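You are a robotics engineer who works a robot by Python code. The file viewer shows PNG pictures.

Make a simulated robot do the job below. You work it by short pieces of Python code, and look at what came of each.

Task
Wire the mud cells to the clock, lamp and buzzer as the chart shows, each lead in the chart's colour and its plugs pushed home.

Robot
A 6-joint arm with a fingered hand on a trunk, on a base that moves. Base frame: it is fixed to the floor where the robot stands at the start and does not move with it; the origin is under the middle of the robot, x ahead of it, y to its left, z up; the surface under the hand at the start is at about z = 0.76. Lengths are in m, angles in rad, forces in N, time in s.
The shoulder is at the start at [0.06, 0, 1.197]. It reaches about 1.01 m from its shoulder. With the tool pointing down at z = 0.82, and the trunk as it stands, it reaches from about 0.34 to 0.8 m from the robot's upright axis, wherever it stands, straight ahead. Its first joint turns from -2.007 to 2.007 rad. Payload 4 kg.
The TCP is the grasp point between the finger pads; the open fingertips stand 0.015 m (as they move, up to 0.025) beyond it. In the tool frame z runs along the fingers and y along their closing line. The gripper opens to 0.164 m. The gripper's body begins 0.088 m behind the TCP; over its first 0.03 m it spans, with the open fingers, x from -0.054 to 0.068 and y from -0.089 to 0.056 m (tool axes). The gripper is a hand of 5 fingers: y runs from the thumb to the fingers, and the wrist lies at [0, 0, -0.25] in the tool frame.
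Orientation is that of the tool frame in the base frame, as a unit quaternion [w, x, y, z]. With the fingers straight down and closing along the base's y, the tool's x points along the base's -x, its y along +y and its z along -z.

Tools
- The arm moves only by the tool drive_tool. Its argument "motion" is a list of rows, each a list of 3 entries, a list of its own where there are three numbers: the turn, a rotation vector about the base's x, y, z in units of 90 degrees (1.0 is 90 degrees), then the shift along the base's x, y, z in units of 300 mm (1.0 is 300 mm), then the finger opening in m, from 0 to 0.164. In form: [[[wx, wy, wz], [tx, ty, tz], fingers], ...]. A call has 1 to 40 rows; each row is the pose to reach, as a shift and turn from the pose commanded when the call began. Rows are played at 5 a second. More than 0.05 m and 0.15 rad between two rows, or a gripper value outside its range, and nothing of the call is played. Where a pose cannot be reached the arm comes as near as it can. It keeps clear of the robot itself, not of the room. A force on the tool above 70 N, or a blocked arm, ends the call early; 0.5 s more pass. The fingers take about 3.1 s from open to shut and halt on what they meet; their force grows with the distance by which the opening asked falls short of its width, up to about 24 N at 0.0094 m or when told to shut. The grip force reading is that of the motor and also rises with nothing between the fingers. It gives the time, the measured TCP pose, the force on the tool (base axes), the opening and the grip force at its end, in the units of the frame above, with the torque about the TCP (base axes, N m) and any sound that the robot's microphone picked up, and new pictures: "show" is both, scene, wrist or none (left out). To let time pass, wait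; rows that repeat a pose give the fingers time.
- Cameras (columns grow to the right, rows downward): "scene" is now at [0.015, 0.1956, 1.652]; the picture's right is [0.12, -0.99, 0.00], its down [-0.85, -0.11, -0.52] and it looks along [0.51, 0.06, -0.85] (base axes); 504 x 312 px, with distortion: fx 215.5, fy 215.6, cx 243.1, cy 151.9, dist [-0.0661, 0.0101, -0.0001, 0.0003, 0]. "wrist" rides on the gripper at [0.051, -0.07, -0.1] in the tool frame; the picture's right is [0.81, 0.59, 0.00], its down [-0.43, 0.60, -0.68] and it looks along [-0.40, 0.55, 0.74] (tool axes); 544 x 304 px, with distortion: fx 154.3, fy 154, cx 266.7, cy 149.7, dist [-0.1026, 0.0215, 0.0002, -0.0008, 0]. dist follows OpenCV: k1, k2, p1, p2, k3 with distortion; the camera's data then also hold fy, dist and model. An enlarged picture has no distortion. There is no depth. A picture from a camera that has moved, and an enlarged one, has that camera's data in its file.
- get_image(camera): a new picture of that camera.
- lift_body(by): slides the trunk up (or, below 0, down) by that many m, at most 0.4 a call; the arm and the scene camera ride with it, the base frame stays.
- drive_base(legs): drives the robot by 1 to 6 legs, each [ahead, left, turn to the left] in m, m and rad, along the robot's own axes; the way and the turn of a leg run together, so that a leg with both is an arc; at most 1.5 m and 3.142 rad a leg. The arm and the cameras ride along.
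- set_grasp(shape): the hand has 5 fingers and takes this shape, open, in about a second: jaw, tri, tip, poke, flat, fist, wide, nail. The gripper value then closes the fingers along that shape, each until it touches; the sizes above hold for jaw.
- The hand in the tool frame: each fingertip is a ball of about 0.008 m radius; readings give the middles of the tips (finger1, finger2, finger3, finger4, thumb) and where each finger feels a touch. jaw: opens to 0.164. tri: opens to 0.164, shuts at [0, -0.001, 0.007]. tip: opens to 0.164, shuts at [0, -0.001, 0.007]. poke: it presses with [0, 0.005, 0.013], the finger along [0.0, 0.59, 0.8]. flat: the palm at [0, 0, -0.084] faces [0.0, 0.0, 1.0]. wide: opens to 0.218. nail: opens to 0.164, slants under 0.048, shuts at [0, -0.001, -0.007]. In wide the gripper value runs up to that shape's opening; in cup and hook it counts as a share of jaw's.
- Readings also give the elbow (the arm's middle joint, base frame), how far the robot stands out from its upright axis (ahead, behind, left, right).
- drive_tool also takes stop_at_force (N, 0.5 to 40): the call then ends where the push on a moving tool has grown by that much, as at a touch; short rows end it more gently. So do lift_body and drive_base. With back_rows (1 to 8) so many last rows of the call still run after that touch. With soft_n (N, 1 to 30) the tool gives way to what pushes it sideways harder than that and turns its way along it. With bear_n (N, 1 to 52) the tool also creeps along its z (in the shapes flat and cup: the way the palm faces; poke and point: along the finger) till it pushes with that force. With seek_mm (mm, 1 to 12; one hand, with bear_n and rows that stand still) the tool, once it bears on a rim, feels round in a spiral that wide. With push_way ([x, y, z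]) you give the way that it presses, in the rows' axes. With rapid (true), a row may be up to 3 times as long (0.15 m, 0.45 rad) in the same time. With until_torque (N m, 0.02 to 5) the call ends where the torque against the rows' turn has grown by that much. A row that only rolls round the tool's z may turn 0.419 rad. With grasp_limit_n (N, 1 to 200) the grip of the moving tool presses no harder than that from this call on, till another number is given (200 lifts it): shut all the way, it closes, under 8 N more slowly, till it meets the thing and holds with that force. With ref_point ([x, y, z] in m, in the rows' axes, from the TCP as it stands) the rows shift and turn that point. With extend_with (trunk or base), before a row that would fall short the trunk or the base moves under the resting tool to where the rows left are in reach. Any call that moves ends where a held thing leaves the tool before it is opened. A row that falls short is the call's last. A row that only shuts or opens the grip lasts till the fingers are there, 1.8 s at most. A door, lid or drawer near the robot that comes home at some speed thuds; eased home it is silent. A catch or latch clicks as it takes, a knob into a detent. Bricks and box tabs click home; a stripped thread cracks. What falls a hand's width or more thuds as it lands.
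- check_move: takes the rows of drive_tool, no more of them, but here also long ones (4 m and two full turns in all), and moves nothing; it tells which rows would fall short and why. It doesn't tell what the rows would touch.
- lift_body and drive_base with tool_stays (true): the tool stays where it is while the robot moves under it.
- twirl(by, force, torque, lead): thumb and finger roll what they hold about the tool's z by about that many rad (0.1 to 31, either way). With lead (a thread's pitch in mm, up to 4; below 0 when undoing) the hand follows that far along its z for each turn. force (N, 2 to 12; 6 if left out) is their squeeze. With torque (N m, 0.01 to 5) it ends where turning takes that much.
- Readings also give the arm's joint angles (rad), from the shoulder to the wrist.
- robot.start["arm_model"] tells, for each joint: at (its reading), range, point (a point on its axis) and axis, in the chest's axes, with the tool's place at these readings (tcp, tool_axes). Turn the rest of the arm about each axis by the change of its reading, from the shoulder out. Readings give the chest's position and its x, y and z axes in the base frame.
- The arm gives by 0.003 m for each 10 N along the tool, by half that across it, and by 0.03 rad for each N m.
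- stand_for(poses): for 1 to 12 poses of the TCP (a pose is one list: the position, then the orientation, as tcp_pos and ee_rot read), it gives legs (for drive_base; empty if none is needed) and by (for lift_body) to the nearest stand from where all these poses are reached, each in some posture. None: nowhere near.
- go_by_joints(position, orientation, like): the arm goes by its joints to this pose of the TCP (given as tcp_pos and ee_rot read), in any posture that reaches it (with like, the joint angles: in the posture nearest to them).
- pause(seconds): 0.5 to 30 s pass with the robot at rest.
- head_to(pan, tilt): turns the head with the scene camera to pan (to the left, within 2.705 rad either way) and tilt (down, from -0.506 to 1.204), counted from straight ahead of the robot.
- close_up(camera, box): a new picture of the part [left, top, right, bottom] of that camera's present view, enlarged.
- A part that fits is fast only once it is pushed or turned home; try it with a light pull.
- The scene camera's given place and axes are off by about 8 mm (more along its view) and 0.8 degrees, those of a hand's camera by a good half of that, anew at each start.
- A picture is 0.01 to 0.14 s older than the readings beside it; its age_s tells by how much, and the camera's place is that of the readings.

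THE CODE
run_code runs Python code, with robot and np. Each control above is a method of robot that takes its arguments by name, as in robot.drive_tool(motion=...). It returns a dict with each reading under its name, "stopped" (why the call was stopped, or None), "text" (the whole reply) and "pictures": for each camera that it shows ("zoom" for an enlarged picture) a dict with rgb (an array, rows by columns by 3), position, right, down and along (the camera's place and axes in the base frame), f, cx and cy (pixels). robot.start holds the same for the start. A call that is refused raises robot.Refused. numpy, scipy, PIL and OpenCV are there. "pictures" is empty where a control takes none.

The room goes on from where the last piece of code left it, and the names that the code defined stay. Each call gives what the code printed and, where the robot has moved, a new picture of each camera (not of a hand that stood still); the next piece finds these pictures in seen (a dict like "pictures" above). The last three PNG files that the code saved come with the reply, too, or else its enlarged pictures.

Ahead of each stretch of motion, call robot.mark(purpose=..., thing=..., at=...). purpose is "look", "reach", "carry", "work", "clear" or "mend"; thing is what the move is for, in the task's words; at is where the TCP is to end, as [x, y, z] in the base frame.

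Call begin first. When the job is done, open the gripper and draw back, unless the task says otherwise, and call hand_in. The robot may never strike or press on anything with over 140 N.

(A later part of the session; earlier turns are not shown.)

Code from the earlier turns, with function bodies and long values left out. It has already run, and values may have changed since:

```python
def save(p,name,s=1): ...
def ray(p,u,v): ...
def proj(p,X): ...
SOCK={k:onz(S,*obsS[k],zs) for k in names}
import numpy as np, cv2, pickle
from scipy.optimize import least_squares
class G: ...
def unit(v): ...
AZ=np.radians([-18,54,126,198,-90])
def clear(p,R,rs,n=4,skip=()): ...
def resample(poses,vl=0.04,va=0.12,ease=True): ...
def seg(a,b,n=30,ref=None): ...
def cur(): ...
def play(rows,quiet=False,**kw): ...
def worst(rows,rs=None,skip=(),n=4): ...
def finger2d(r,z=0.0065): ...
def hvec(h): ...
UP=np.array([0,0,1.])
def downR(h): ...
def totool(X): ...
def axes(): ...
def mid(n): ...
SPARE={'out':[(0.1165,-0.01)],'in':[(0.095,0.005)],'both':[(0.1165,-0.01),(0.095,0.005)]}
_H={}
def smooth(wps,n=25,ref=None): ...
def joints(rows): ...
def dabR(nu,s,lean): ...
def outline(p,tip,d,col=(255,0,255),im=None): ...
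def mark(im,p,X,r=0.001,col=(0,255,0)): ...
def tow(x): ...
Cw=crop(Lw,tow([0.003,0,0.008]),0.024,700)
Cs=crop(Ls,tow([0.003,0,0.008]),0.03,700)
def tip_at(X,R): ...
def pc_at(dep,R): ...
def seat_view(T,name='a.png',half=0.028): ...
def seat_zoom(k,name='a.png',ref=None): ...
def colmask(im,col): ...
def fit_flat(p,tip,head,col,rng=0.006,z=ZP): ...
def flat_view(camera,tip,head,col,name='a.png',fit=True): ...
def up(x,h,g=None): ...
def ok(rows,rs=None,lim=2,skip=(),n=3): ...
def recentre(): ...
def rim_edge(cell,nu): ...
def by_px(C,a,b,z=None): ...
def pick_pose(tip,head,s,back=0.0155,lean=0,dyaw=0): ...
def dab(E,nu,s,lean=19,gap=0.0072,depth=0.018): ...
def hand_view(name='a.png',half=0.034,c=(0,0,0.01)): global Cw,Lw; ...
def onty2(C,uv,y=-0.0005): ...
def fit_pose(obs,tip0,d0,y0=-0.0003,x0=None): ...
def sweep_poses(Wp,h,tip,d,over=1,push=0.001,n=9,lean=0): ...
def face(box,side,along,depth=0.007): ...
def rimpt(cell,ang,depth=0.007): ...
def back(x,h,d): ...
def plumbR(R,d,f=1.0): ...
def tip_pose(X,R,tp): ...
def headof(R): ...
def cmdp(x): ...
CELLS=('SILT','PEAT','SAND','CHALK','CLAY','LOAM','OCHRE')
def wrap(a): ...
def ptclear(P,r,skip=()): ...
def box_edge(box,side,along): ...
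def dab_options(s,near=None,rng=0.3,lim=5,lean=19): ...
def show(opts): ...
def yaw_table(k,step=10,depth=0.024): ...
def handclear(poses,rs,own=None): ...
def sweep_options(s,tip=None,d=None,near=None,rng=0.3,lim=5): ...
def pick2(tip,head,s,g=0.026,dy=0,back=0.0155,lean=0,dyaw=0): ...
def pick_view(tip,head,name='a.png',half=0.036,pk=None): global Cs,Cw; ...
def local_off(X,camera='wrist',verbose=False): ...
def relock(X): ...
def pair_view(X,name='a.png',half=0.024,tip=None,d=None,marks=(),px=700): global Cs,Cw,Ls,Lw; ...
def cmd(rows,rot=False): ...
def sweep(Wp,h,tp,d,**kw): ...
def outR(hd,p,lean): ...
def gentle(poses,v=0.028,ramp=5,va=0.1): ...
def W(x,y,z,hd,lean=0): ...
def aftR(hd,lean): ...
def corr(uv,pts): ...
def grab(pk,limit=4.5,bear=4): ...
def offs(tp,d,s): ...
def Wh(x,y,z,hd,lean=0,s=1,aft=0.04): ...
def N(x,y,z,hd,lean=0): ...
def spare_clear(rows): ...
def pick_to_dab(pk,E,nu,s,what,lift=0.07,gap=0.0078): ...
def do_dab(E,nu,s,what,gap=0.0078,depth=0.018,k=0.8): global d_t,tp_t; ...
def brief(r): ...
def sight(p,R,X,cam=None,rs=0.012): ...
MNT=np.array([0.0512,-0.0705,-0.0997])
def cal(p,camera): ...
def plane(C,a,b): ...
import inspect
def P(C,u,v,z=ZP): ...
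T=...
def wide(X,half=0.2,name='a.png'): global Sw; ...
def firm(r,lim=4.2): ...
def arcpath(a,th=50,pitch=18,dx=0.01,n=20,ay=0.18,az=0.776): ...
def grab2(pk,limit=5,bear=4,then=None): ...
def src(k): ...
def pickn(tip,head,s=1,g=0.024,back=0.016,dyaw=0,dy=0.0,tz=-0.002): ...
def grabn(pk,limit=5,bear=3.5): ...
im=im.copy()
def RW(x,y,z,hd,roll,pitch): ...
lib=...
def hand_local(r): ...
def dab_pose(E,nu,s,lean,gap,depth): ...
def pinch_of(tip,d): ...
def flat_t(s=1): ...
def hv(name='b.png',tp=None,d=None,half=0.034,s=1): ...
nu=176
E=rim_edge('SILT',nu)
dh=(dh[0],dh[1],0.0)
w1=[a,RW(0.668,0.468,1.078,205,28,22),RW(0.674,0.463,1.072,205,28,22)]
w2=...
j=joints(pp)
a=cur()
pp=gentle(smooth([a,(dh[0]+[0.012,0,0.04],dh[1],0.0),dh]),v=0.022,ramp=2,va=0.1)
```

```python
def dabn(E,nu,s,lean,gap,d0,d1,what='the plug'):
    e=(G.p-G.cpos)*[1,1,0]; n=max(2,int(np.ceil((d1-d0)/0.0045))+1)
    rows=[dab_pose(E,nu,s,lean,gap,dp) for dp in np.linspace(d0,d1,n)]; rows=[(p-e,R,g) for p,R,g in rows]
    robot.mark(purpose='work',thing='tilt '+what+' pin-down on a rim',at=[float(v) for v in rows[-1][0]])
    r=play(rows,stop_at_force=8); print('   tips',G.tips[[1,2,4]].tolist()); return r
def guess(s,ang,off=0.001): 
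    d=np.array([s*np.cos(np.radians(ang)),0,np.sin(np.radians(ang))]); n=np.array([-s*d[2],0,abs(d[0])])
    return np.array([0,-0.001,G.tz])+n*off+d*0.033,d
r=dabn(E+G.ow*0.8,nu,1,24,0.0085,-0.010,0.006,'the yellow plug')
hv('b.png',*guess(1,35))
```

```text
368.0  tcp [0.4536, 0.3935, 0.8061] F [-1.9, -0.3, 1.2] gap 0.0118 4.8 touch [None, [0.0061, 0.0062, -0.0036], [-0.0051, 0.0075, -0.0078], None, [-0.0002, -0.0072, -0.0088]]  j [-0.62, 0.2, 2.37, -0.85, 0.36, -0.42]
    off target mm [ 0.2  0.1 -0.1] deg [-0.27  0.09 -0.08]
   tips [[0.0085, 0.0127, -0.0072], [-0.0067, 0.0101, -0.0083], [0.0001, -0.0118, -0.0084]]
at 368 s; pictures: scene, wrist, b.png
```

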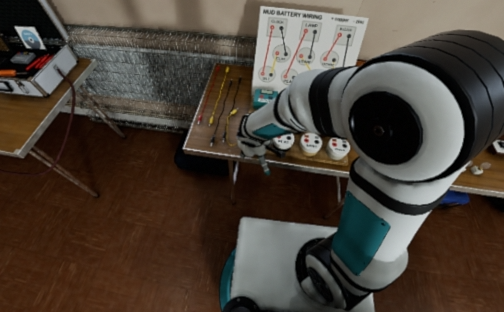

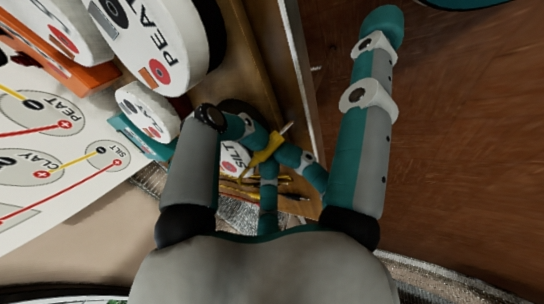

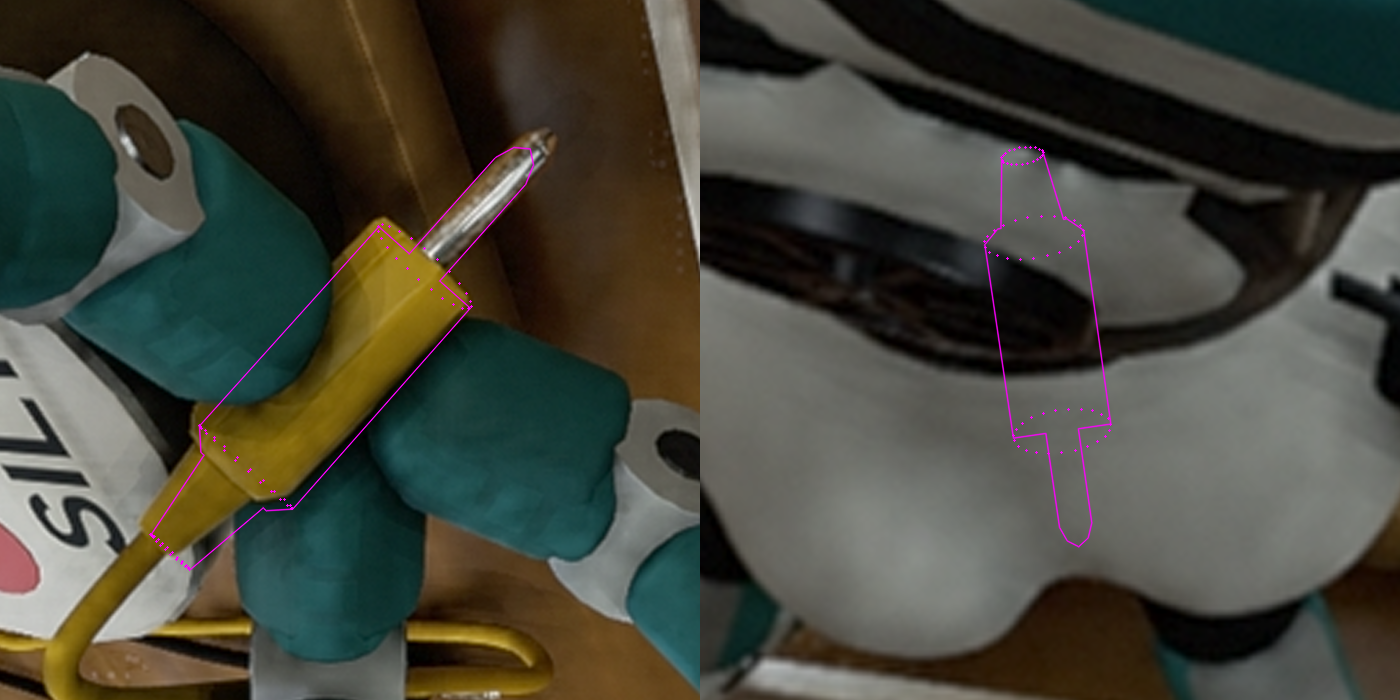

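```python
LPL=0.0553
def fit1(uv_tip,uv_end,y0=-0.0008,C=None,s=1,send=None):
    """plug axis in the tool frame from one wrist picture"""
    C=Cw if C is None else C; Lg=LPL if send is None else send
    rs=[ray(C,*uv) for uv in (uv_tip,uv_end)]; rs=[(totool(o),G.R.inv().apply(d)) for o,d in rs]
    def f(x):
        a=rs[0][0]+rs[0][1]*x[0]; b=rs[1][0]+rs[1][1]*x[1]; q=pinch_of(a,unit(a-b))
        return [(np.linalg.norm(a-b)-Lg)/0.0006,(q[1]-y0)/0.0007,(a[1]-b[1])/0.004]
    x=least_squares(f,[0.125,0.12],x_scale=0.001).x; a=rs[0][0]+rs[0][1]*x[0]; b=rs[1][0]+rs[1][1]*x[1]; d=unit(a-b); q=pinch_of(a,d)
    print('tip',a.round(4),'len',np.linalg.norm(a-b).round(4),'down',np.degrees(np.arctan2(d[2],s*d[0])).round(1),'side',np.degrees(np.arcsin(d[1])).round(1),'pinch',q.round(4),'to tip',np.linalg.norm(a-q).round(4),'offs',offs(a,d,s))
    return a,d
tp,d=fit1((551,130),(148,532))
def sweep_scan(s,tp,d,cells,leans=(0,),lim=3,near=None):
    G.spare='in'
    for c in cells:
        o=[]
        cand=[(a,)+rimpt(c,a,0.006) for a in range(-180,180,8)] if c in CELLS else [((sd,al),)+face(c,sd,al,0.006) for sd,als in (('F',(-0.038,-0.025,0,0.025,0.038)),('L',(-0.025,-0.012,0,0.015)),('R',(-0.025,-0.012,0,0.015))) for al in als]
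        for key,Wp,h in cand:
            b=ptclear(np.array([Wp-hvec(h)*k for k in (0,0.006)]),0.002,skip=(c,))
            if b[0]<4: continue
            best=None
            for ln in leans:
                arc=sweep_poses(Wp,h,tp,d,n=4,lean=ln); w=handclear([back(arc[0],h,0.005)]+arc,0.012,c)
                if best is None or w[0]>best[0][0]+2: best=(w,ln)
            if best[0][0]>=lim: o.append(f"{key}>{wrap(h):.0f}/{best[1]}({best[0][0]:.0f})")
        print(c,' '.join(o))
sweep_scan(1,tp,d,('SILT','PEAT','CLAY','CLOCK'),leans=(0,8,-8))
```

```text
tip [ 0.0295 -0.0024  0.0107] len 0.0557 down 25.9 side -1.8 pinch [-0.002  -0.0013 -0.0046] to tip 0.035 offs 4.2
SILT 
PEAT 
CLAY 
CLOCK ('F', 0.038)>-2/8(17) ('R', -0.025)>88/8(8)
at 368 s; pictures: none, as the robot has not moved
```

```python
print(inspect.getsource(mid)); print(mid('SILT'),SOCK['SILT+'],SOCK['SILT-'],G.ow)
hv('b.png',tp,d,half=0.045)
im=outline(Cw,tow(tp),G.R.apply(d))
for an in range(90,270,6):
    for dz,col in ((0,(0,255,0)),(-0.014,(0,255,255))):
        q=proj(Cw,mid('SILT')+G.ow+hvec(an)*0.0392+UP*dz); cv2.circle(im,tuple(np.round(q).astype(int)),2,col,-1)
for t in G.tips[[1,2,4]]: mark(im,Cw,tow(t),0.008,(255,0,0))
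save(cv2.resize(im,None,fx=1.5,fy=1.5),'a.png')
T=tow(G.tips[[1,2,4]]); print(np.linalg.norm((T-mid('SILT')-G.ow)[:,:2],axis=1)-0.0392,T[:,2]-0.821)
```

```text
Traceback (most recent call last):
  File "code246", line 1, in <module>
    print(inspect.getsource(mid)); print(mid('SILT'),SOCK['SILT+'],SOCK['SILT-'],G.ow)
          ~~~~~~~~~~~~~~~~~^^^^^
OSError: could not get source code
at 368 s; pictures: none, as the robot has not moved
```

```python
print(mid('SILT'),SOCK['SILT+'],SOCK['SILT-'],G.ow)
hv('b.png',tp,d,half=0.045)
im=outline(Cw,tow(tp),G.R.apply(d))
for an in range(90,270,6):
    for dz,col in ((0,(0,255,0)),(-0.014,(0,255,255))):
        q=proj(Cw,mid('SILT')+G.ow+hvec(an)*0.0392+UP*dz); cv2.circle(im,tuple(np.round(q).astype(int)),2,col,-1)
for t in G.tips[[1,2,4]]: mark(im,Cw,tow(t),0.008,(255,0,0))
save(cv2.resize(im,None,fx=1.5,fy=1.5),'a.png')
T=tow(G.tips[[1,2,4]]); print(np.linalg.norm((T-mid('SILT')-G.ow)[:,:2],axis=1)-0.0392,T[:,2]-0.821)
```

```text
[0.5016 0.3902 0.821 ] [0.5024 0.4091 0.821 ] [0.5009 0.3713 0.821 ] [-0.0011  0.0003  0.    ]
[0.0224 0.0095 0.0094] [-0.0132 -0.0061 -0.0057]
at 368 s; pictures: b.png, a.png
```

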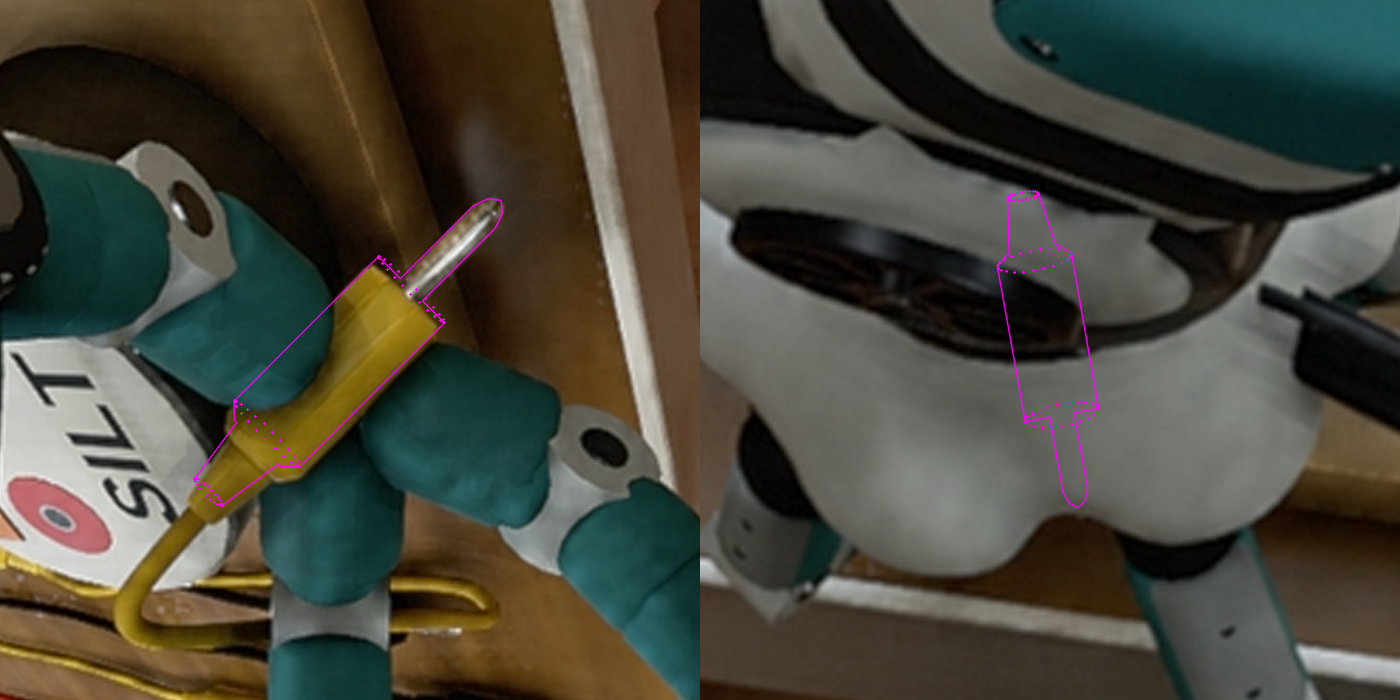

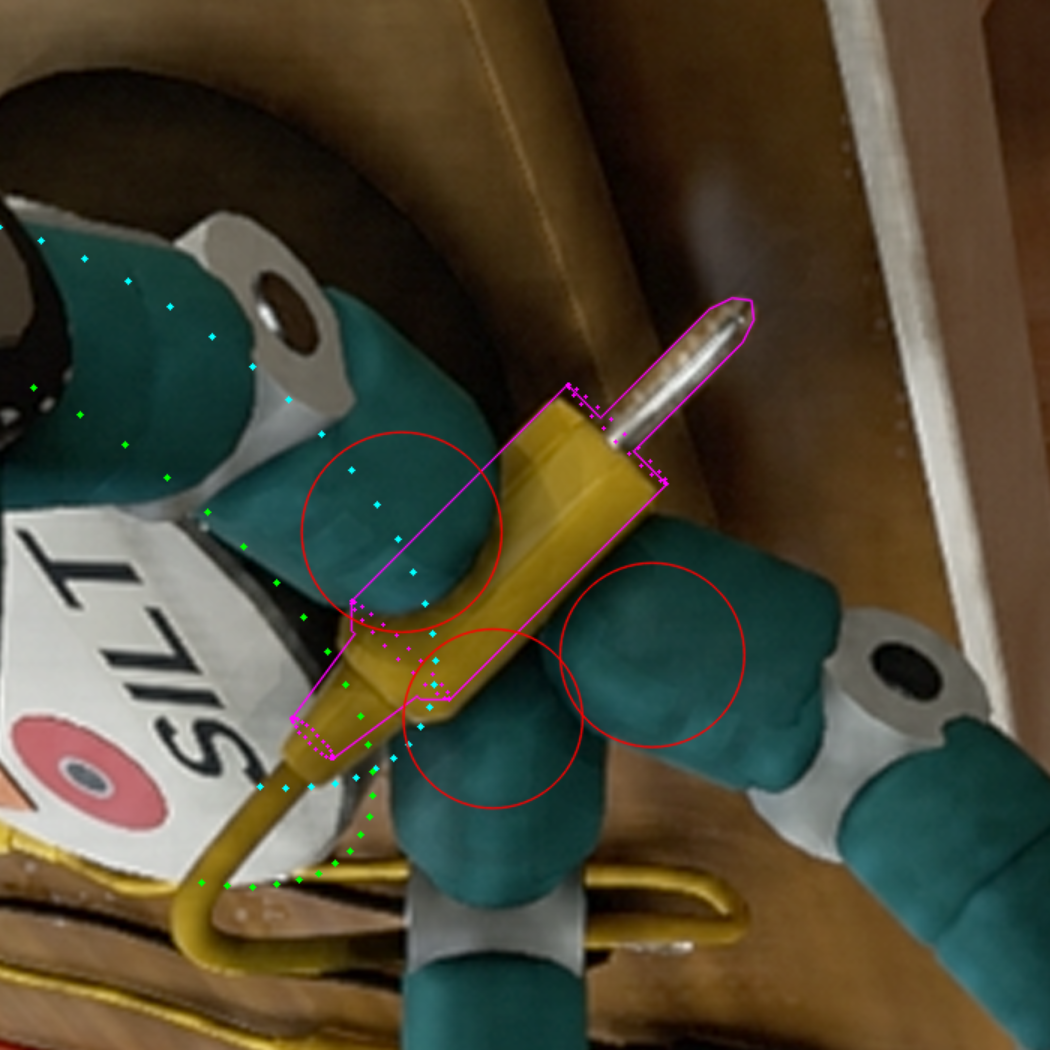

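```python
s_=open('lib1.py').read(); i=s_.index('def sdf_all'); j_=s_.index('def clear'); code=s_[i:j_].replace("/2-ex*0.005; D[n]=ext(np.linalg.norm((C-c)[:,:2],axis=1)-0.040","/2; D[n]=ext(np.linalg.norm((C-c)[:,:2],axis=1)-0.0395").replace("D['table']=C[:,2]-G.zt","D['table']=np.where(C[:,0]>0.40,C[:,2]-G.zt,np.hypot(0.40-C[:,0],np.maximum(C[:,2]-G.zt,0)))").replace("box(c+ex*0.003,0.153,0.207,G.zt+0.014)","box(c+ex*0.005,0.152,0.204,G.zt+0.0135)")
exec(code)
e=(G.p-G.cpos)*[1,1,0]; Ee=E+G.ow*0.8
rows=[dab_pose(Ee,nu,1,24,g_,dp) for g_,dp in ((0.0072,0.006),(0.0068,0.009),(0.0068,0.012))]; rows=[(p-e,R,g) for p,R,g in rows]
r=play(rows,stop_at_force=6); print(G.tips.tolist())
hv('b.png',*guess(1,42,0.003))
```

```text
369.4  tcp [0.4548, 0.3928, 0.7993] F [-1.7, 0.5, 0.6] gap 0.0117 5.1 touch [None, [0.0062, 0.0069, -0.0034], [-0.0044, 0.0074, -0.0079], None, [0.0012, -0.007, -0.0063]]  j [-0.62, 0.22, 2.37, -0.88, 0.34, -0.38]
    off target mm [ 0.8 -0.8 -0.9] deg [-0.16  0.11 -0.06]
[[0.1024, -0.0334, -0.0021], [0.0085, 0.0127, -0.0072], [-0.0063, 0.0122, -0.008], [-0.0934, -0.0299, 0.003], [0.0001, -0.0118, -0.0084]]
at 369 s; pictures: scene, wrist, b.png
```

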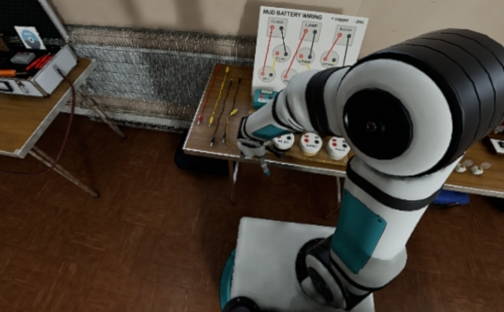

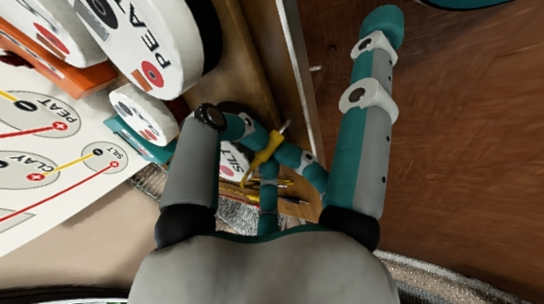

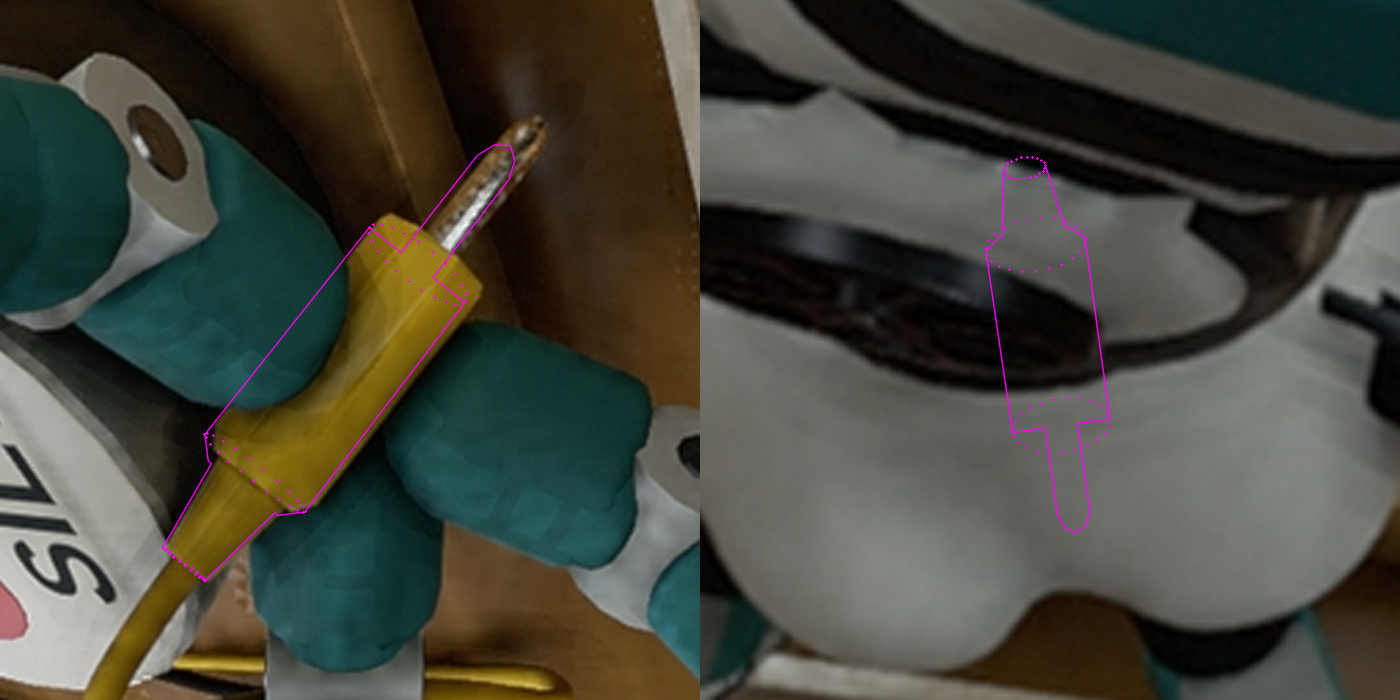

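```python
tp,d=fit1((541,117),(185,565),y0=-0.0003)
SPARE['in']=[(0.108,-0.002),(0.098,0.003)]; _H.clear()
sweep_scan(1,tp,d,('SILT','PEAT','CLAY','CLOCK'),leans=(0,-8,8,-15),lim=2)
def yaw_table(k,step=10,depth=0.016):
    out=[]
    for hd in range(-180,180,step):
        p=SOCK[k]+UP*(depth+G.tz); G.spare='in'; out.append((hd,handclear([(p,downR(hd),0)],0.012,None)))
    print(k,' '.join(f'{hd}:{w[0]:.0f}' for hd,w in out)); return out
o=yaw_table('PEAT-',depth=0.018)
```

```text
tip [ 0.0271 -0.0031  0.0146] len 0.0556 down 34.8 side -4.0 pinch [-0.002  -0.0006 -0.0057] to tip 0.0356 offs 3.4
SILT -180>0/-8(40) -172>8/-8(36) -164>16/-8(30) -156>24/-8(23) -148>32/-8(17) -140>40/-8(12) -132>48/-8(5) -124>56/-8(3) 28>-152/-8(4) 36>-144/-8(19) 44>-136/-8(14) 52>-128/-8(11) 60>-120/-8(10) 68>-112/-8(10) 76>-104/-8(10) 84>-96/-8(12) 92>-88/-8(15) 100>-80/-8(20) 108>-72/-8(16) 116>-64/-8(13) 124>-56/-8(12) 132>-48/-8(11) 140>-40/-8(12) 148>-32/-8(15) 156>-24/-8(19) 164>-16/-8(25) 172>-8/-8(32)
PEAT -180>0/-8(12) -172>8/-8(11) -164>16/-8(12) -156>24/-8(15) -148>32/-8(17) -140>40/-8(12) -132>48/-8(5) -124>56/-8(3) 52>-128/-8(4) 108>-72/-8(3) 116>-64/-8(3) 124>-56/-8(6) 132>-48/-8(8) 140>-40/-8(12) 148>-32/-8(15) 156>-24/-8(19) 164>-16/-8(16) 172>-8/-8(13)
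CLAY 52>-128/-8(6) 60>-120/-8(8) 68>-112/-8(10) 76>-104/-8(10) 84>-96/-8(12) 92>-88/-8(15) 100>-80/-8(16) 108>-72/-8(7) 116>-64/-8(4) 172>-8/-8(2)
CLOCK ('F', 0.025)>-2/-8(5) ('F', 0.038)>-2/0(14) ('L', -0.025)>-92/-8(31) ('L', -0.012)>-92/-8(31) ('L', 0)>-92/-8(31) ('L', 0.015)>-92/-8(27)
PEAT- -180:-1 -170:-1 -160:-1 -150:2 -140:-1 -130:-1 -120:-1 -110:-1 -100:-1 -90:-1 -80:-1 -70:-1 -60:-1 -50:-13 -40:-1 -30:-1 -20:-1 -10:4 0:-1 10:-1 20:-1 30:-1 40:4 50:0 60:-1 70:-1 80:-1 90:-1 100:-1 110:-1 120:-1 130:-1 140:9 150:2 160:-1 170:-11
at 369 s; pictures: none, as the robot has not moved
```

```python
Wp,h=rimpt('SILT',36,0.0065); arc=sweep_poses(Wp,h,tp,d,lean=-8); pre=back(arc[0],h,0.006)
a=cur(); out=(a[0]+hvec(nu)*0.006+UP*0.012,a[1],0.0)
wps=[a,out,(a[0]+hvec(nu)*0.004+UP*0.06,a[1],0.0),(pre[0]+UP*0.045+hvec(h)*0.012,pre[1],0.0),up(pre,0.02),pre]
pp=resample(smooth(wps),vl=0.025,va=0.1); G.spare='in'
def pinclear(rows,tp,d,skip=()):
    return min(ptclear(np.array([p+R.apply(tp-d*k) for k in (0.002,0.02)]),np.array([0.002,0.0065]),skip)+(i,) for i,(p,R,g) in enumerate(rows))
print(len(pp),joints(pp),worst(pp[2:],rs=0.012),pinclear(pp[2:],tp,d))
robot.mark(purpose='carry',thing='yellow lead, first plug: to a rim to stand it upright',at=[float(v) for v in pre[0]])
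r=play(pp,grasp_limit_n=3.5); relock(Wp); hv('b.png',tp,d)
```

```text
12 {'err': 0.0, 'step': [0.04, 0.09, 0.14, 0.22, 0.12, 0.3], 'j6': (np.float64(0.36), np.float64(1.13)), 'j7': (np.float64(-1.64), np.float64(-0.42)), 'end': [-0.46, 0.64, 1.56, -0.02, 1.08, -1.64]} [(5.0, 'SILT', 'spare0', 9), (25.1, 'PEAT', 'spare0', 9), (28.9, 'CLOCK', 'spare3', 8), (29.2, 'CLAY', 'fin4', 9)] (4.5, 'SILT', 9)
372.2  tcp [0.5612, 0.433, 0.8227] F [-0.4, 0.2, 0.0] gap 0.0111 3.6 touch [None, [0.006, 0.0062, -0.0026], [-0.0063, 0.0056, -0.0073], None, [0.0003, -0.0067, -0.0074]]  j [-0.46, 0.63, 1.57, -0.03, 1.07, -1.63]
    off target mm [ 0.8 -0.9 -1.6] deg [-0.14 -0.2   0.05]
ow [ 0.3 -0.6  0. ] os [-0.9  0.8  0. ]
at 372 s; pictures: scene, wrist, b.png
```

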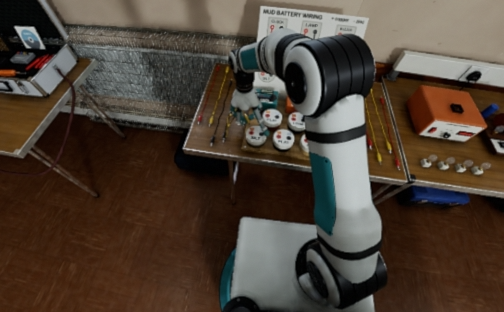

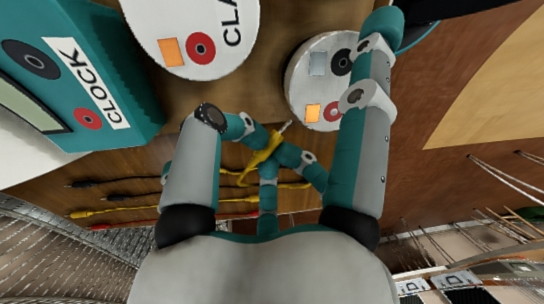

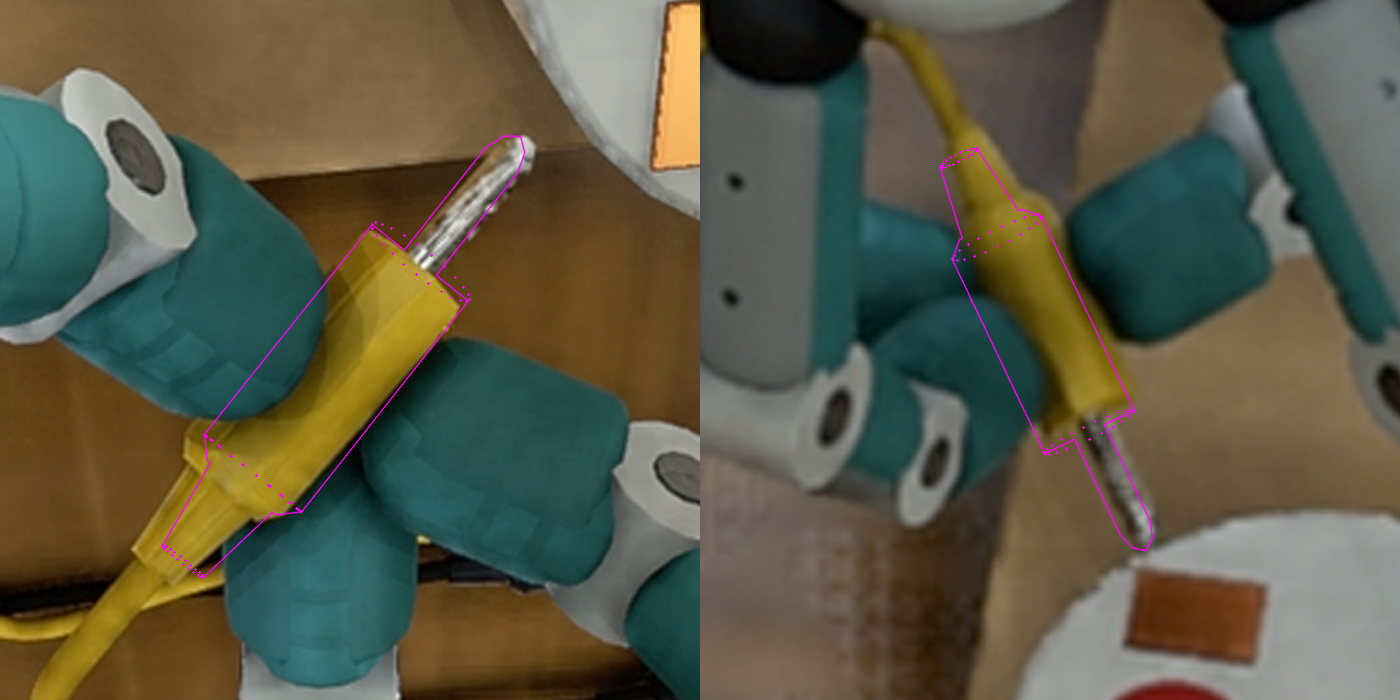

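```python
def fit2(wt,we,st=None,se=None,s=1,y0=-0.0006,extra=(),sw=0.0003,ss=0.0007):
    obs=[(Cw,0,wt,sw)] if wt is not None else []
    if we is not None: obs.append((Cw,LPL,we,sw*1.5))
    if st is not None: obs.append((Cs,0,(st[0]-700,st[1]),ss))
    if se is not None: obs.append((Cs,LPL,(se[0]-700,se[1]),ss*1.3))
    for C,k,uv in extra: obs.append((Cw,k,uv,sw*1.5) if C=='w' else (Cs,k,(uv[0]-700,uv[1]),ss*1.3))
    d0=d.copy()
    def f(x):
        tip=x[:3]; dd=unit(d0+x[3:]); r=[]
        for C,k,uv,sg in obs:
            o,dr=ray(C,*uv); r+=list(np.cross(tow(tip-dd*k)-o,dr)/sg)
        return r+[(pinch_of(tip,dd)[1]-y0)/0.0012,x[3:]@d0*10]
    so=least_squares(f,np.r_[tp,0,0,0],x_scale=[.001]*3+[.03]*3); a=so.x[:3]; dd=unit(d0+so.x[3:]); q=pinch_of(a,dd)
    print('tip',a.round(4),'down',np.degrees(np.arctan2(dd[2],s*dd[0])).round(1),'side',np.degrees(np.arcsin(dd[1])).round(1),'pinch',q.round(4),'to tip',np.linalg.norm(a-q).round(4),'offs',offs(a,dd,s),'res',np.abs(so.fun).max().round(1))
    return a,dd
tp,d=fit2((529,139),(152,567),(1146,546),(962,137))
r=sweep(Wp+G.ow,h,tp,d,lean=-8,over=2)
tp,d=guess(1,88,0.003); tp=tp+d*0.002; hv('b.png',tp,d,half=0.04)
```

```text
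tip [ 0.0279 -0.0029  0.0134] down 32.3 side -2.2 pinch [-0.002  -0.0016 -0.0055] to tip 0.0354 offs 3.2 res 0.8
374.4  tcp [0.531, 0.4132, 0.8419] F [-0.3, 0.0, -0.8] gap 0.0106 3.3 touch [None, None, [-0.0052, 0.0058, -0.0062], None, [-0.0029, -0.0071, -0.006]]  j [-0.44, 0.44, 1.83, 0.0, 0.88, -1.72]
    off target mm [ 0.9 -0.3 -1.6] deg [-0.03  0.11 -0.05]
[None, None, [-0.0052, 0.0058, -0.0062], None, [-0.0029, -0.0071, -0.006]] [[0.0066, 0.0088, -0.009], [-0.0081, 0.0108, -0.0067], [-0.0002, -0.0125, -0.0084]]
at 374 s; pictures: scene, wrist, b.png
```

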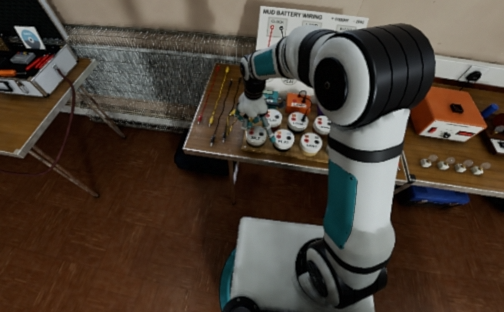

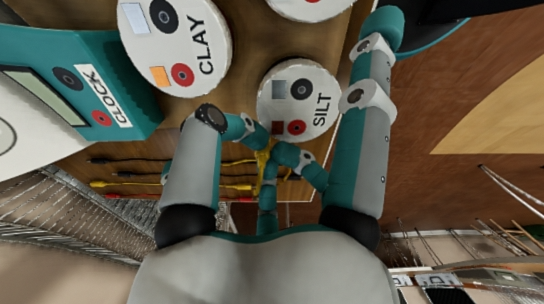

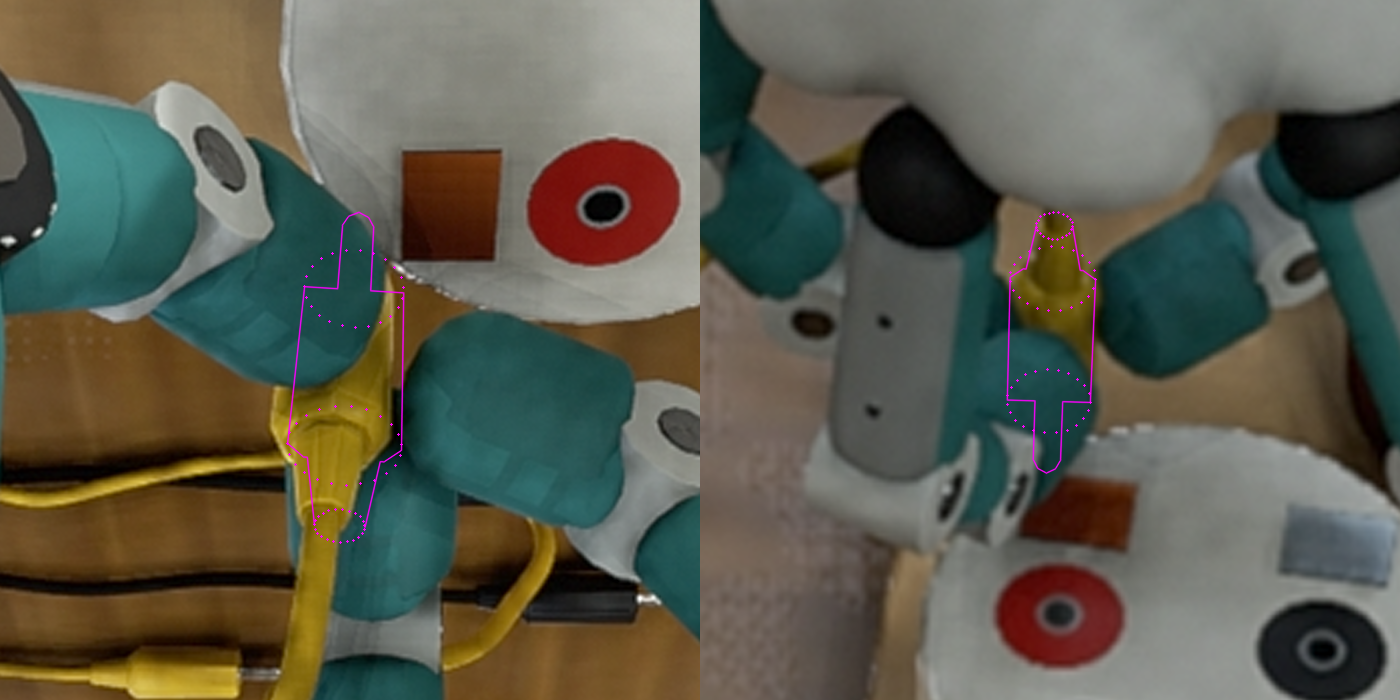

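```python
pair_view(tow([0,0,0.005]),'a.png',half=0.026)
```

```text
at 374 s; pictures: a.png
```

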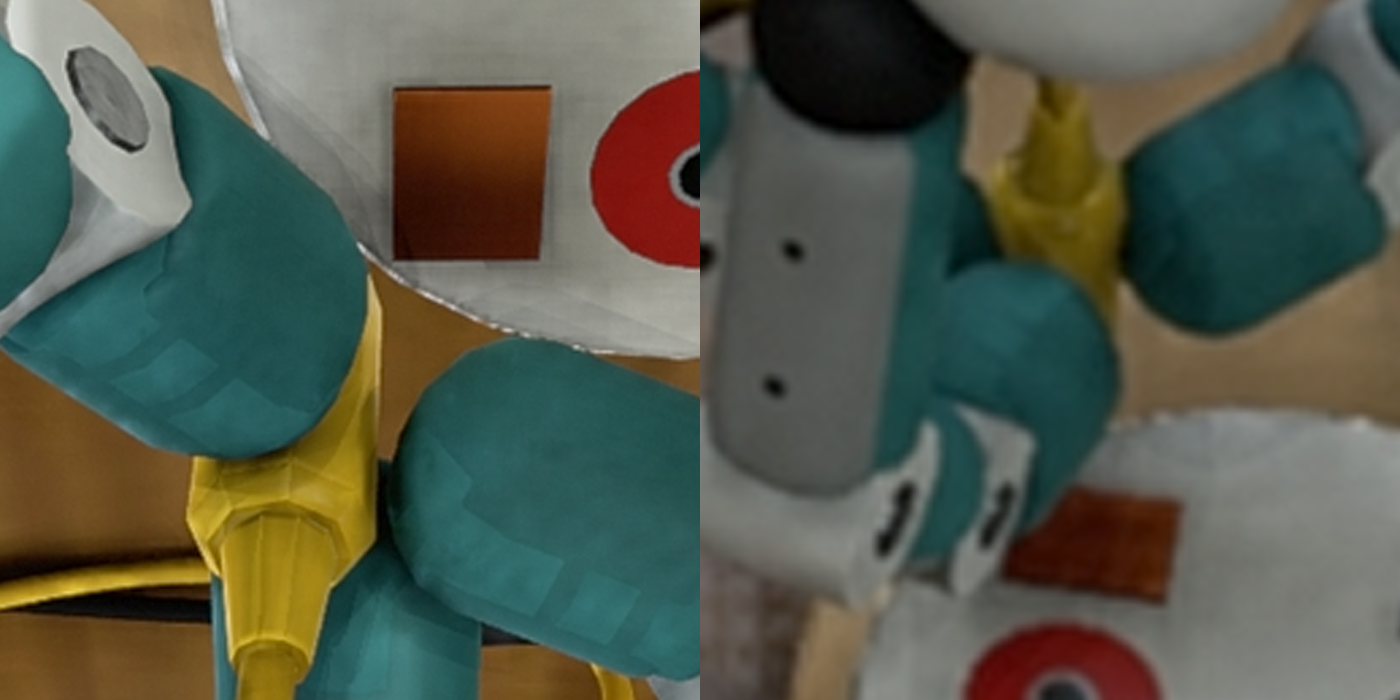

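```python
tp,d=fit2(None,(268,660),None,(1060,95),extra=(('w',0.0455,(280,540)),('s',0.0455,(1057,180)),('w',0.0165,(303,305))),y0=-0.0012)
print(d,G.tips[[1,2,4]])
pair_view(tow([0,0,0.005]),'a.png',half=0.026,tip=tow(tp),d=G.R.apply(d))
G.scam=Cs['position']
for hd in range(150,230,10):
    R=plumbR(downR(hd),d); p=tip_pose(SOCK['PEAT-']+UP*0.006,R,tp)
    wc=p[0]+R.apply(MNT); print(hd,sight(p[0],R,SOCK['PEAT-']+UP*0.006),handclear([tip_pose(SOCK['PEAT-']-UP*0.016,R,tp)],0.012))
```

```text
tip [-0.0047  0.0013  0.0309] down 90.1 side 3.9 pinch [-0.0046 -0.0014 -0.0085] to tip 0.0395 offs 4.1 res 1.3
[-0.0012  0.0677  0.9977] [[ 0.0066  0.0088 -0.009 ]
 [-0.0081  0.0108 -0.0067]
 [-0.0002 -0.0125 -0.0084]]
150 (-5, 'spare0') (7.2, 'LOAM', 'spare3')
160 (-2, 'spare0') (-0.2, 'plug LOAM-', 'spare3')
170 (8, 'tip1') (-8.6, 'plug LOAM-', 'spare3')
180 (6, 'tip1') (5.4, 'LOAM', 'spare3')
190 (3, 'tip1') (5.4, 'LOAM', 'spare3')
200 (-1, 'tip1') (5.4, 'LOAM', 'spare3')
210 (-5, 'tip1') (8.3, 'CLAY', 'spare3')
220 (-9, 'fin1') (5.4, 'CLAY', 'spare3')
at 374 s; pictures: a.png
```

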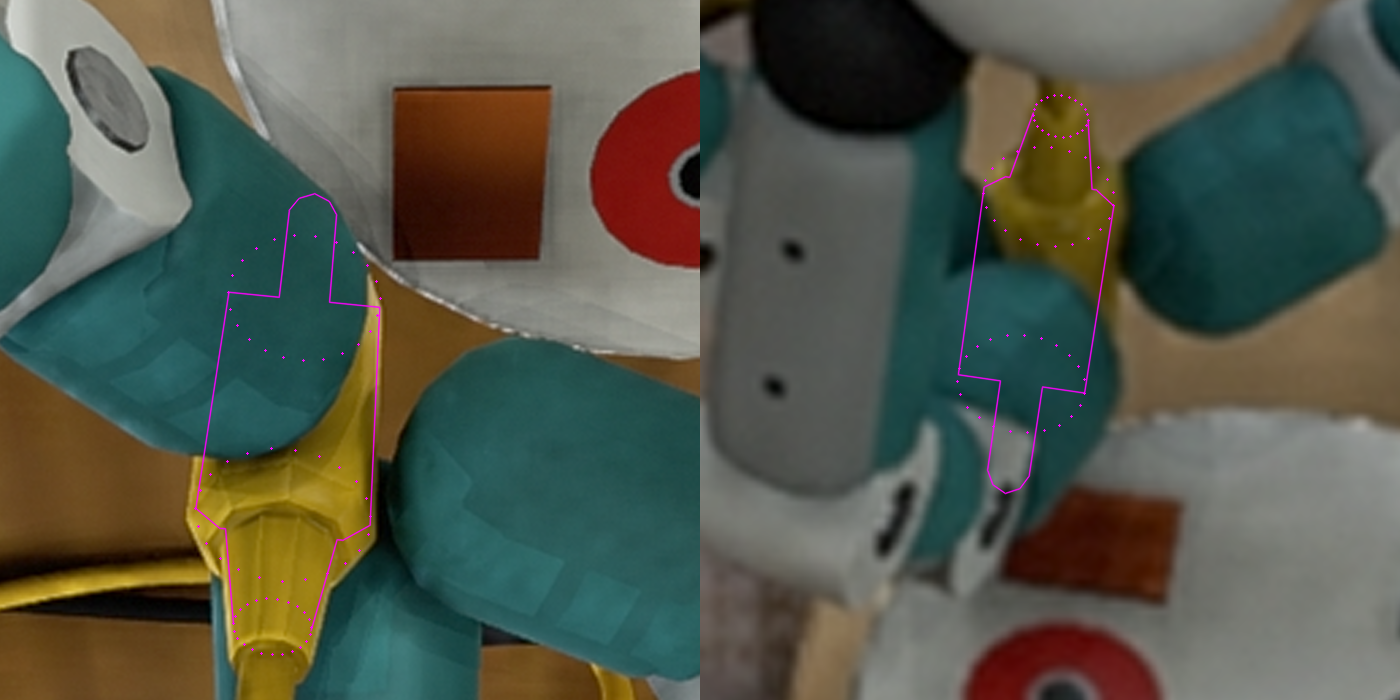

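```python
d=unit(np.array([0,0.03,1.])); tp=np.array([-0.0046,0.0,0.030])
k='PEAT-'; R=plumbR(downR(183),d); hov=tip_pose(SOCK[k]+UP*0.008,R,tp); a=cur()
wps=[a,(a[0]-hvec(h)*0.004+UP*0.008,a[1],0.0),(a[0]-hvec(h)*0.002+UP*0.035,a[1],0.0),up(hov,0.018),hov]
pp=gentle(smooth(wps),v=0.022,ramp=2); G.spare='in'; print(len(pp),joints(pp),worst(pp,rs=0.012),pinclear(pp[1:],tp,d))
robot.mark(purpose='carry',thing='yellow lead, first plug: to PEAT−',at=[float(v) for v in hov[0]])
r=play(pp,grasp_limit_n=3); relock(SOCK[k])
pair_view(SOCK[k]+G.ow+UP*0.02,'b.png',half=0.034,tip=tow(tp),d=G.R.apply(d),marks=[SOCK[k]+G.ow]); wide([0.56,0.40,0.79],0.16)
```

```text
11 {'err': 0.0, 'step': [0.04, 0.04, 0.05, 0.01, 0.03, 0.05], 'j6': (np.float64(0.84), np.float64(0.94)), 'j7': (np.float64(-1.71), np.float64(-1.4)), 'end': [-0.19, 0.22, 2.09, -0.04, 0.84, -1.4]} [(13.2, 'plug LOAM-', 'spare3', 9), (22.1, 'PEAT', 'spare0', 0), (23.4, 'SILT', 'spare0', 0), (27.4, 'LOAM', 'spare3', 10)] (8.0, 'PEAT', 9)
377.0  tcp [0.4937, 0.2688, 0.8571] F [-1.2, 0.1, 0.3] gap 0.0106 3.0 touch [None, None, [-0.0052, 0.0056, -0.0091], None, [-0.0018, -0.0065, -0.007]]  j [-0.19, 0.22, 2.09, -0.04, 0.84, -1.41]
    off target mm [ 1.5  0.3 -1.9] deg [-0.    0.05  0.32]
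ow [-0.1  0.1  0. ] os [-1.   0.9  0. ]
at 377 s; pictures: scene, wrist, b.png, a.png
```

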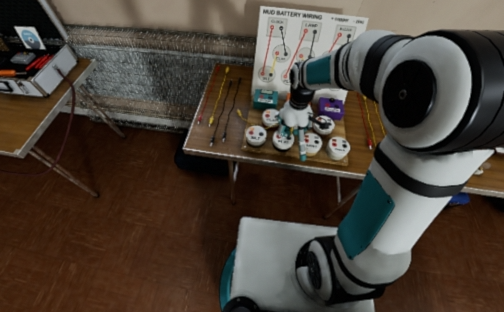

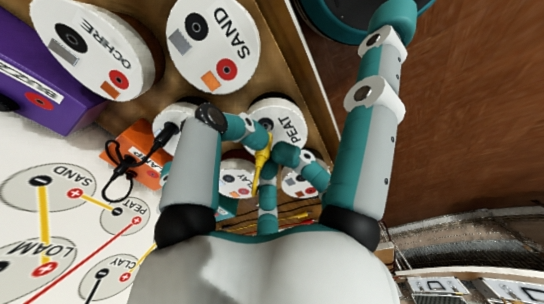

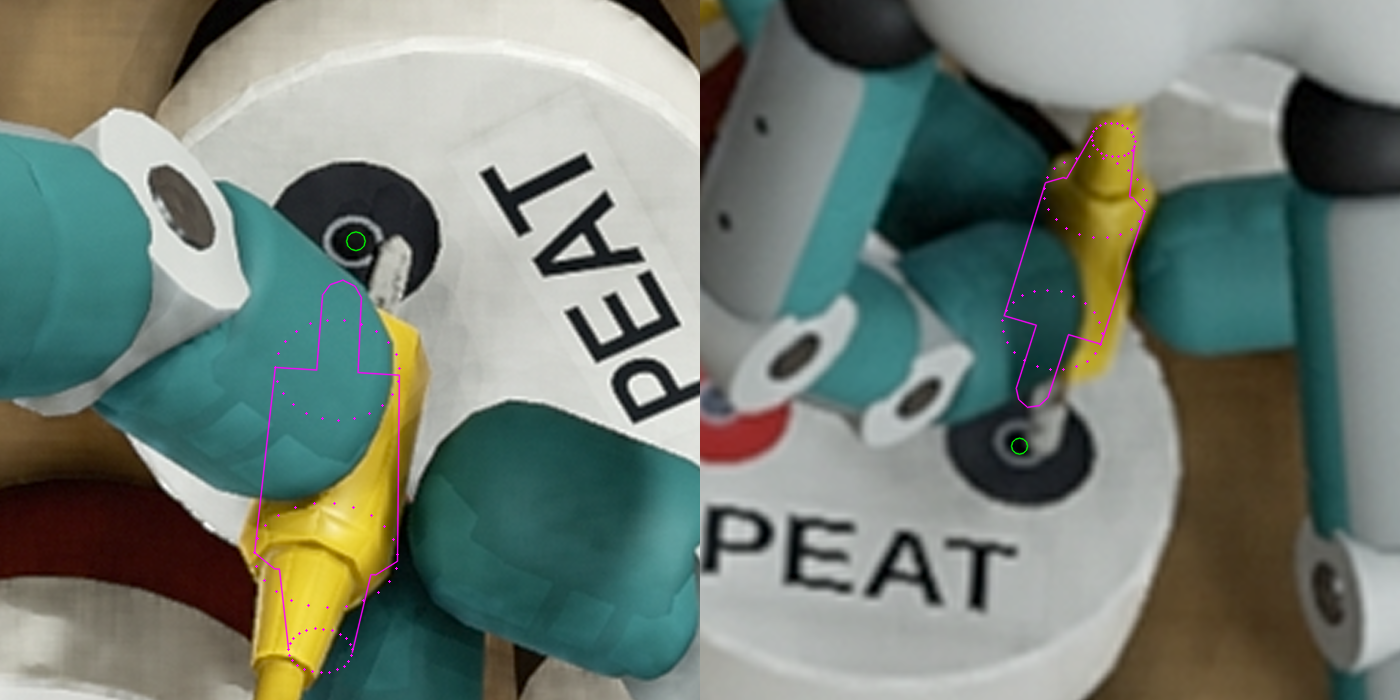

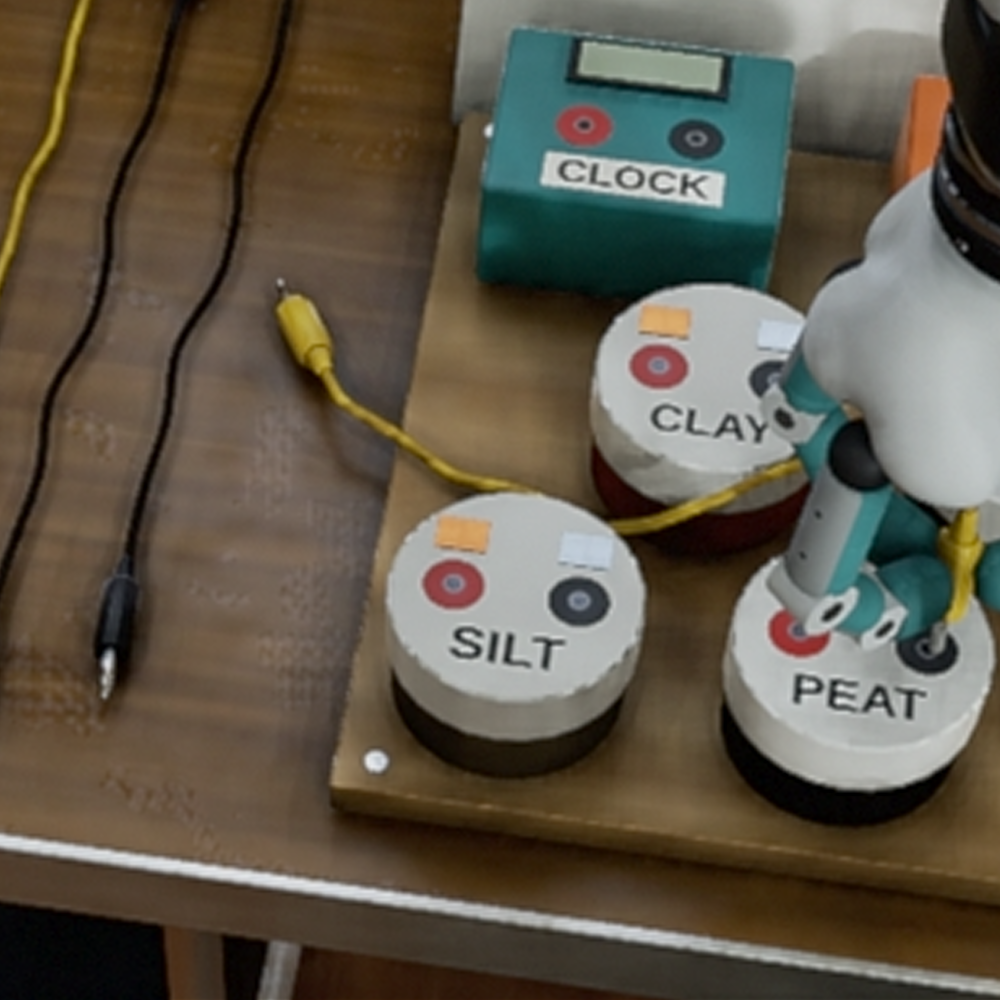

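```python
tp,d=fit2((397,237),(283,667),(1040,451),(1119,120),y0=-0.0012)
print('world tip - socket',(tow(tp)-SOCK[k]-G.ow)*1000,'dir',G.R.apply(d))
R=plumbR(G.R,d); print(np.degrees((R*G.R.inv()).magnitude()),headof(R))
for f in (1,0.7,0.5):
    R=plumbR(G.R,d,f); p=tip_pose(SOCK[k]+UP*0.004,R,tp); print(f,sight(p[0],R,SOCK[k]+UP*0.004),handclear([p],0.012),handclear([tip_pose(SOCK[k]-UP*0.008,R,tp)],0.012),handclear([tip_pose(SOCK[k]-UP*0.016,R,tp)],0.012))
```

```text
tip [ 0.0029 -0.0009  0.0301] down 79.4 side 1.8 pinch [-0.0042 -0.0021 -0.0078] to tip 0.0386 offs 3.6 res 1.1
world tip - socket [-5.8794 -1.1234  5.9577] dir [-0.1841 -0.009  -0.9829]
10.62384837928762 -176.66631158147248
1 (5, 'tip1') (17.0, 'plug LOAM-', 'spare3') (14.6, 'plug LOAM-', 'spare3') (11.5, 'PEAT', 'tip1')
0.7 (7, 'tip1') (16.0, 'plug LOAM-', 'spare3') (15.3, 'plug LOAM-', 'spare3') (12.1, 'PEAT', 'tip1')
0.5 (8, 'tip1') (16.0, 'plug LOAM-', 'spare3') (15.9, 'plug LOAM-', 'spare3') (12.2, 'LOAM', 'spare3')
at 377 s; pictures: none, as the robot has not moved
```

```python
def align(k,hgt=0.0035,f=1.0,name='b.png',view=True,n=None):
    R=plumbR(G.R,d,f); tg=tip_pose(SOCK[k]+G.ow+UP*hgt,R,tp); a=(G.p,G.R,G.cg)
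    n=n or max(2,int(np.ceil(max((R*G.R.inv()).magnitude()/0.06,np.linalg.norm(tow(tp)-SOCK[k]-G.ow-UP*hgt)/0.004))))
    rows=cmd(seg(a,tg,n+1,ref=tp)[1:],rot=True); r=play(rows,stop_at_force=3)
    if view: relock(SOCK[k]); sv(k,name)
    return r
def sv(k,name='b.png',half=0.03):
    pair_view(SOCK[k]+G.ow+UP*0.02,name,half=half,tip=tow(tp),d=G.R.apply(d),marks=[SOCK[k]+G.ow]); print('tip - socket',((tow(tp)-SOCK[k]-G.ow)*1000).round(1),'dir',G.R.apply(d).round(3))
r=align(k,f=0.9)
```

```text
378.0  tcp [0.4942, 0.27, 0.8563] F [0.4, -0.1, 0.1] gap 0.0106 2.8 touch [None, None, [-0.0053, 0.0056, -0.0078], None, [-0.0025, -0.0054, -0.0072]]  j [-0.21, 0.13, 2.22, -0.09, 0.62, -1.33]
    off target mm [ 1.1  0.6 -0.3] deg [ 0.19 -0.26 -0.08]
ow [ 1.5 -0.   0. ] os [-1.1  1.1  0. ]
tip - socket [-1.8  0.6  5.1] dir [-0.013  0.003 -1.   ]
at 378 s; pictures: scene, wrist, b.png
```

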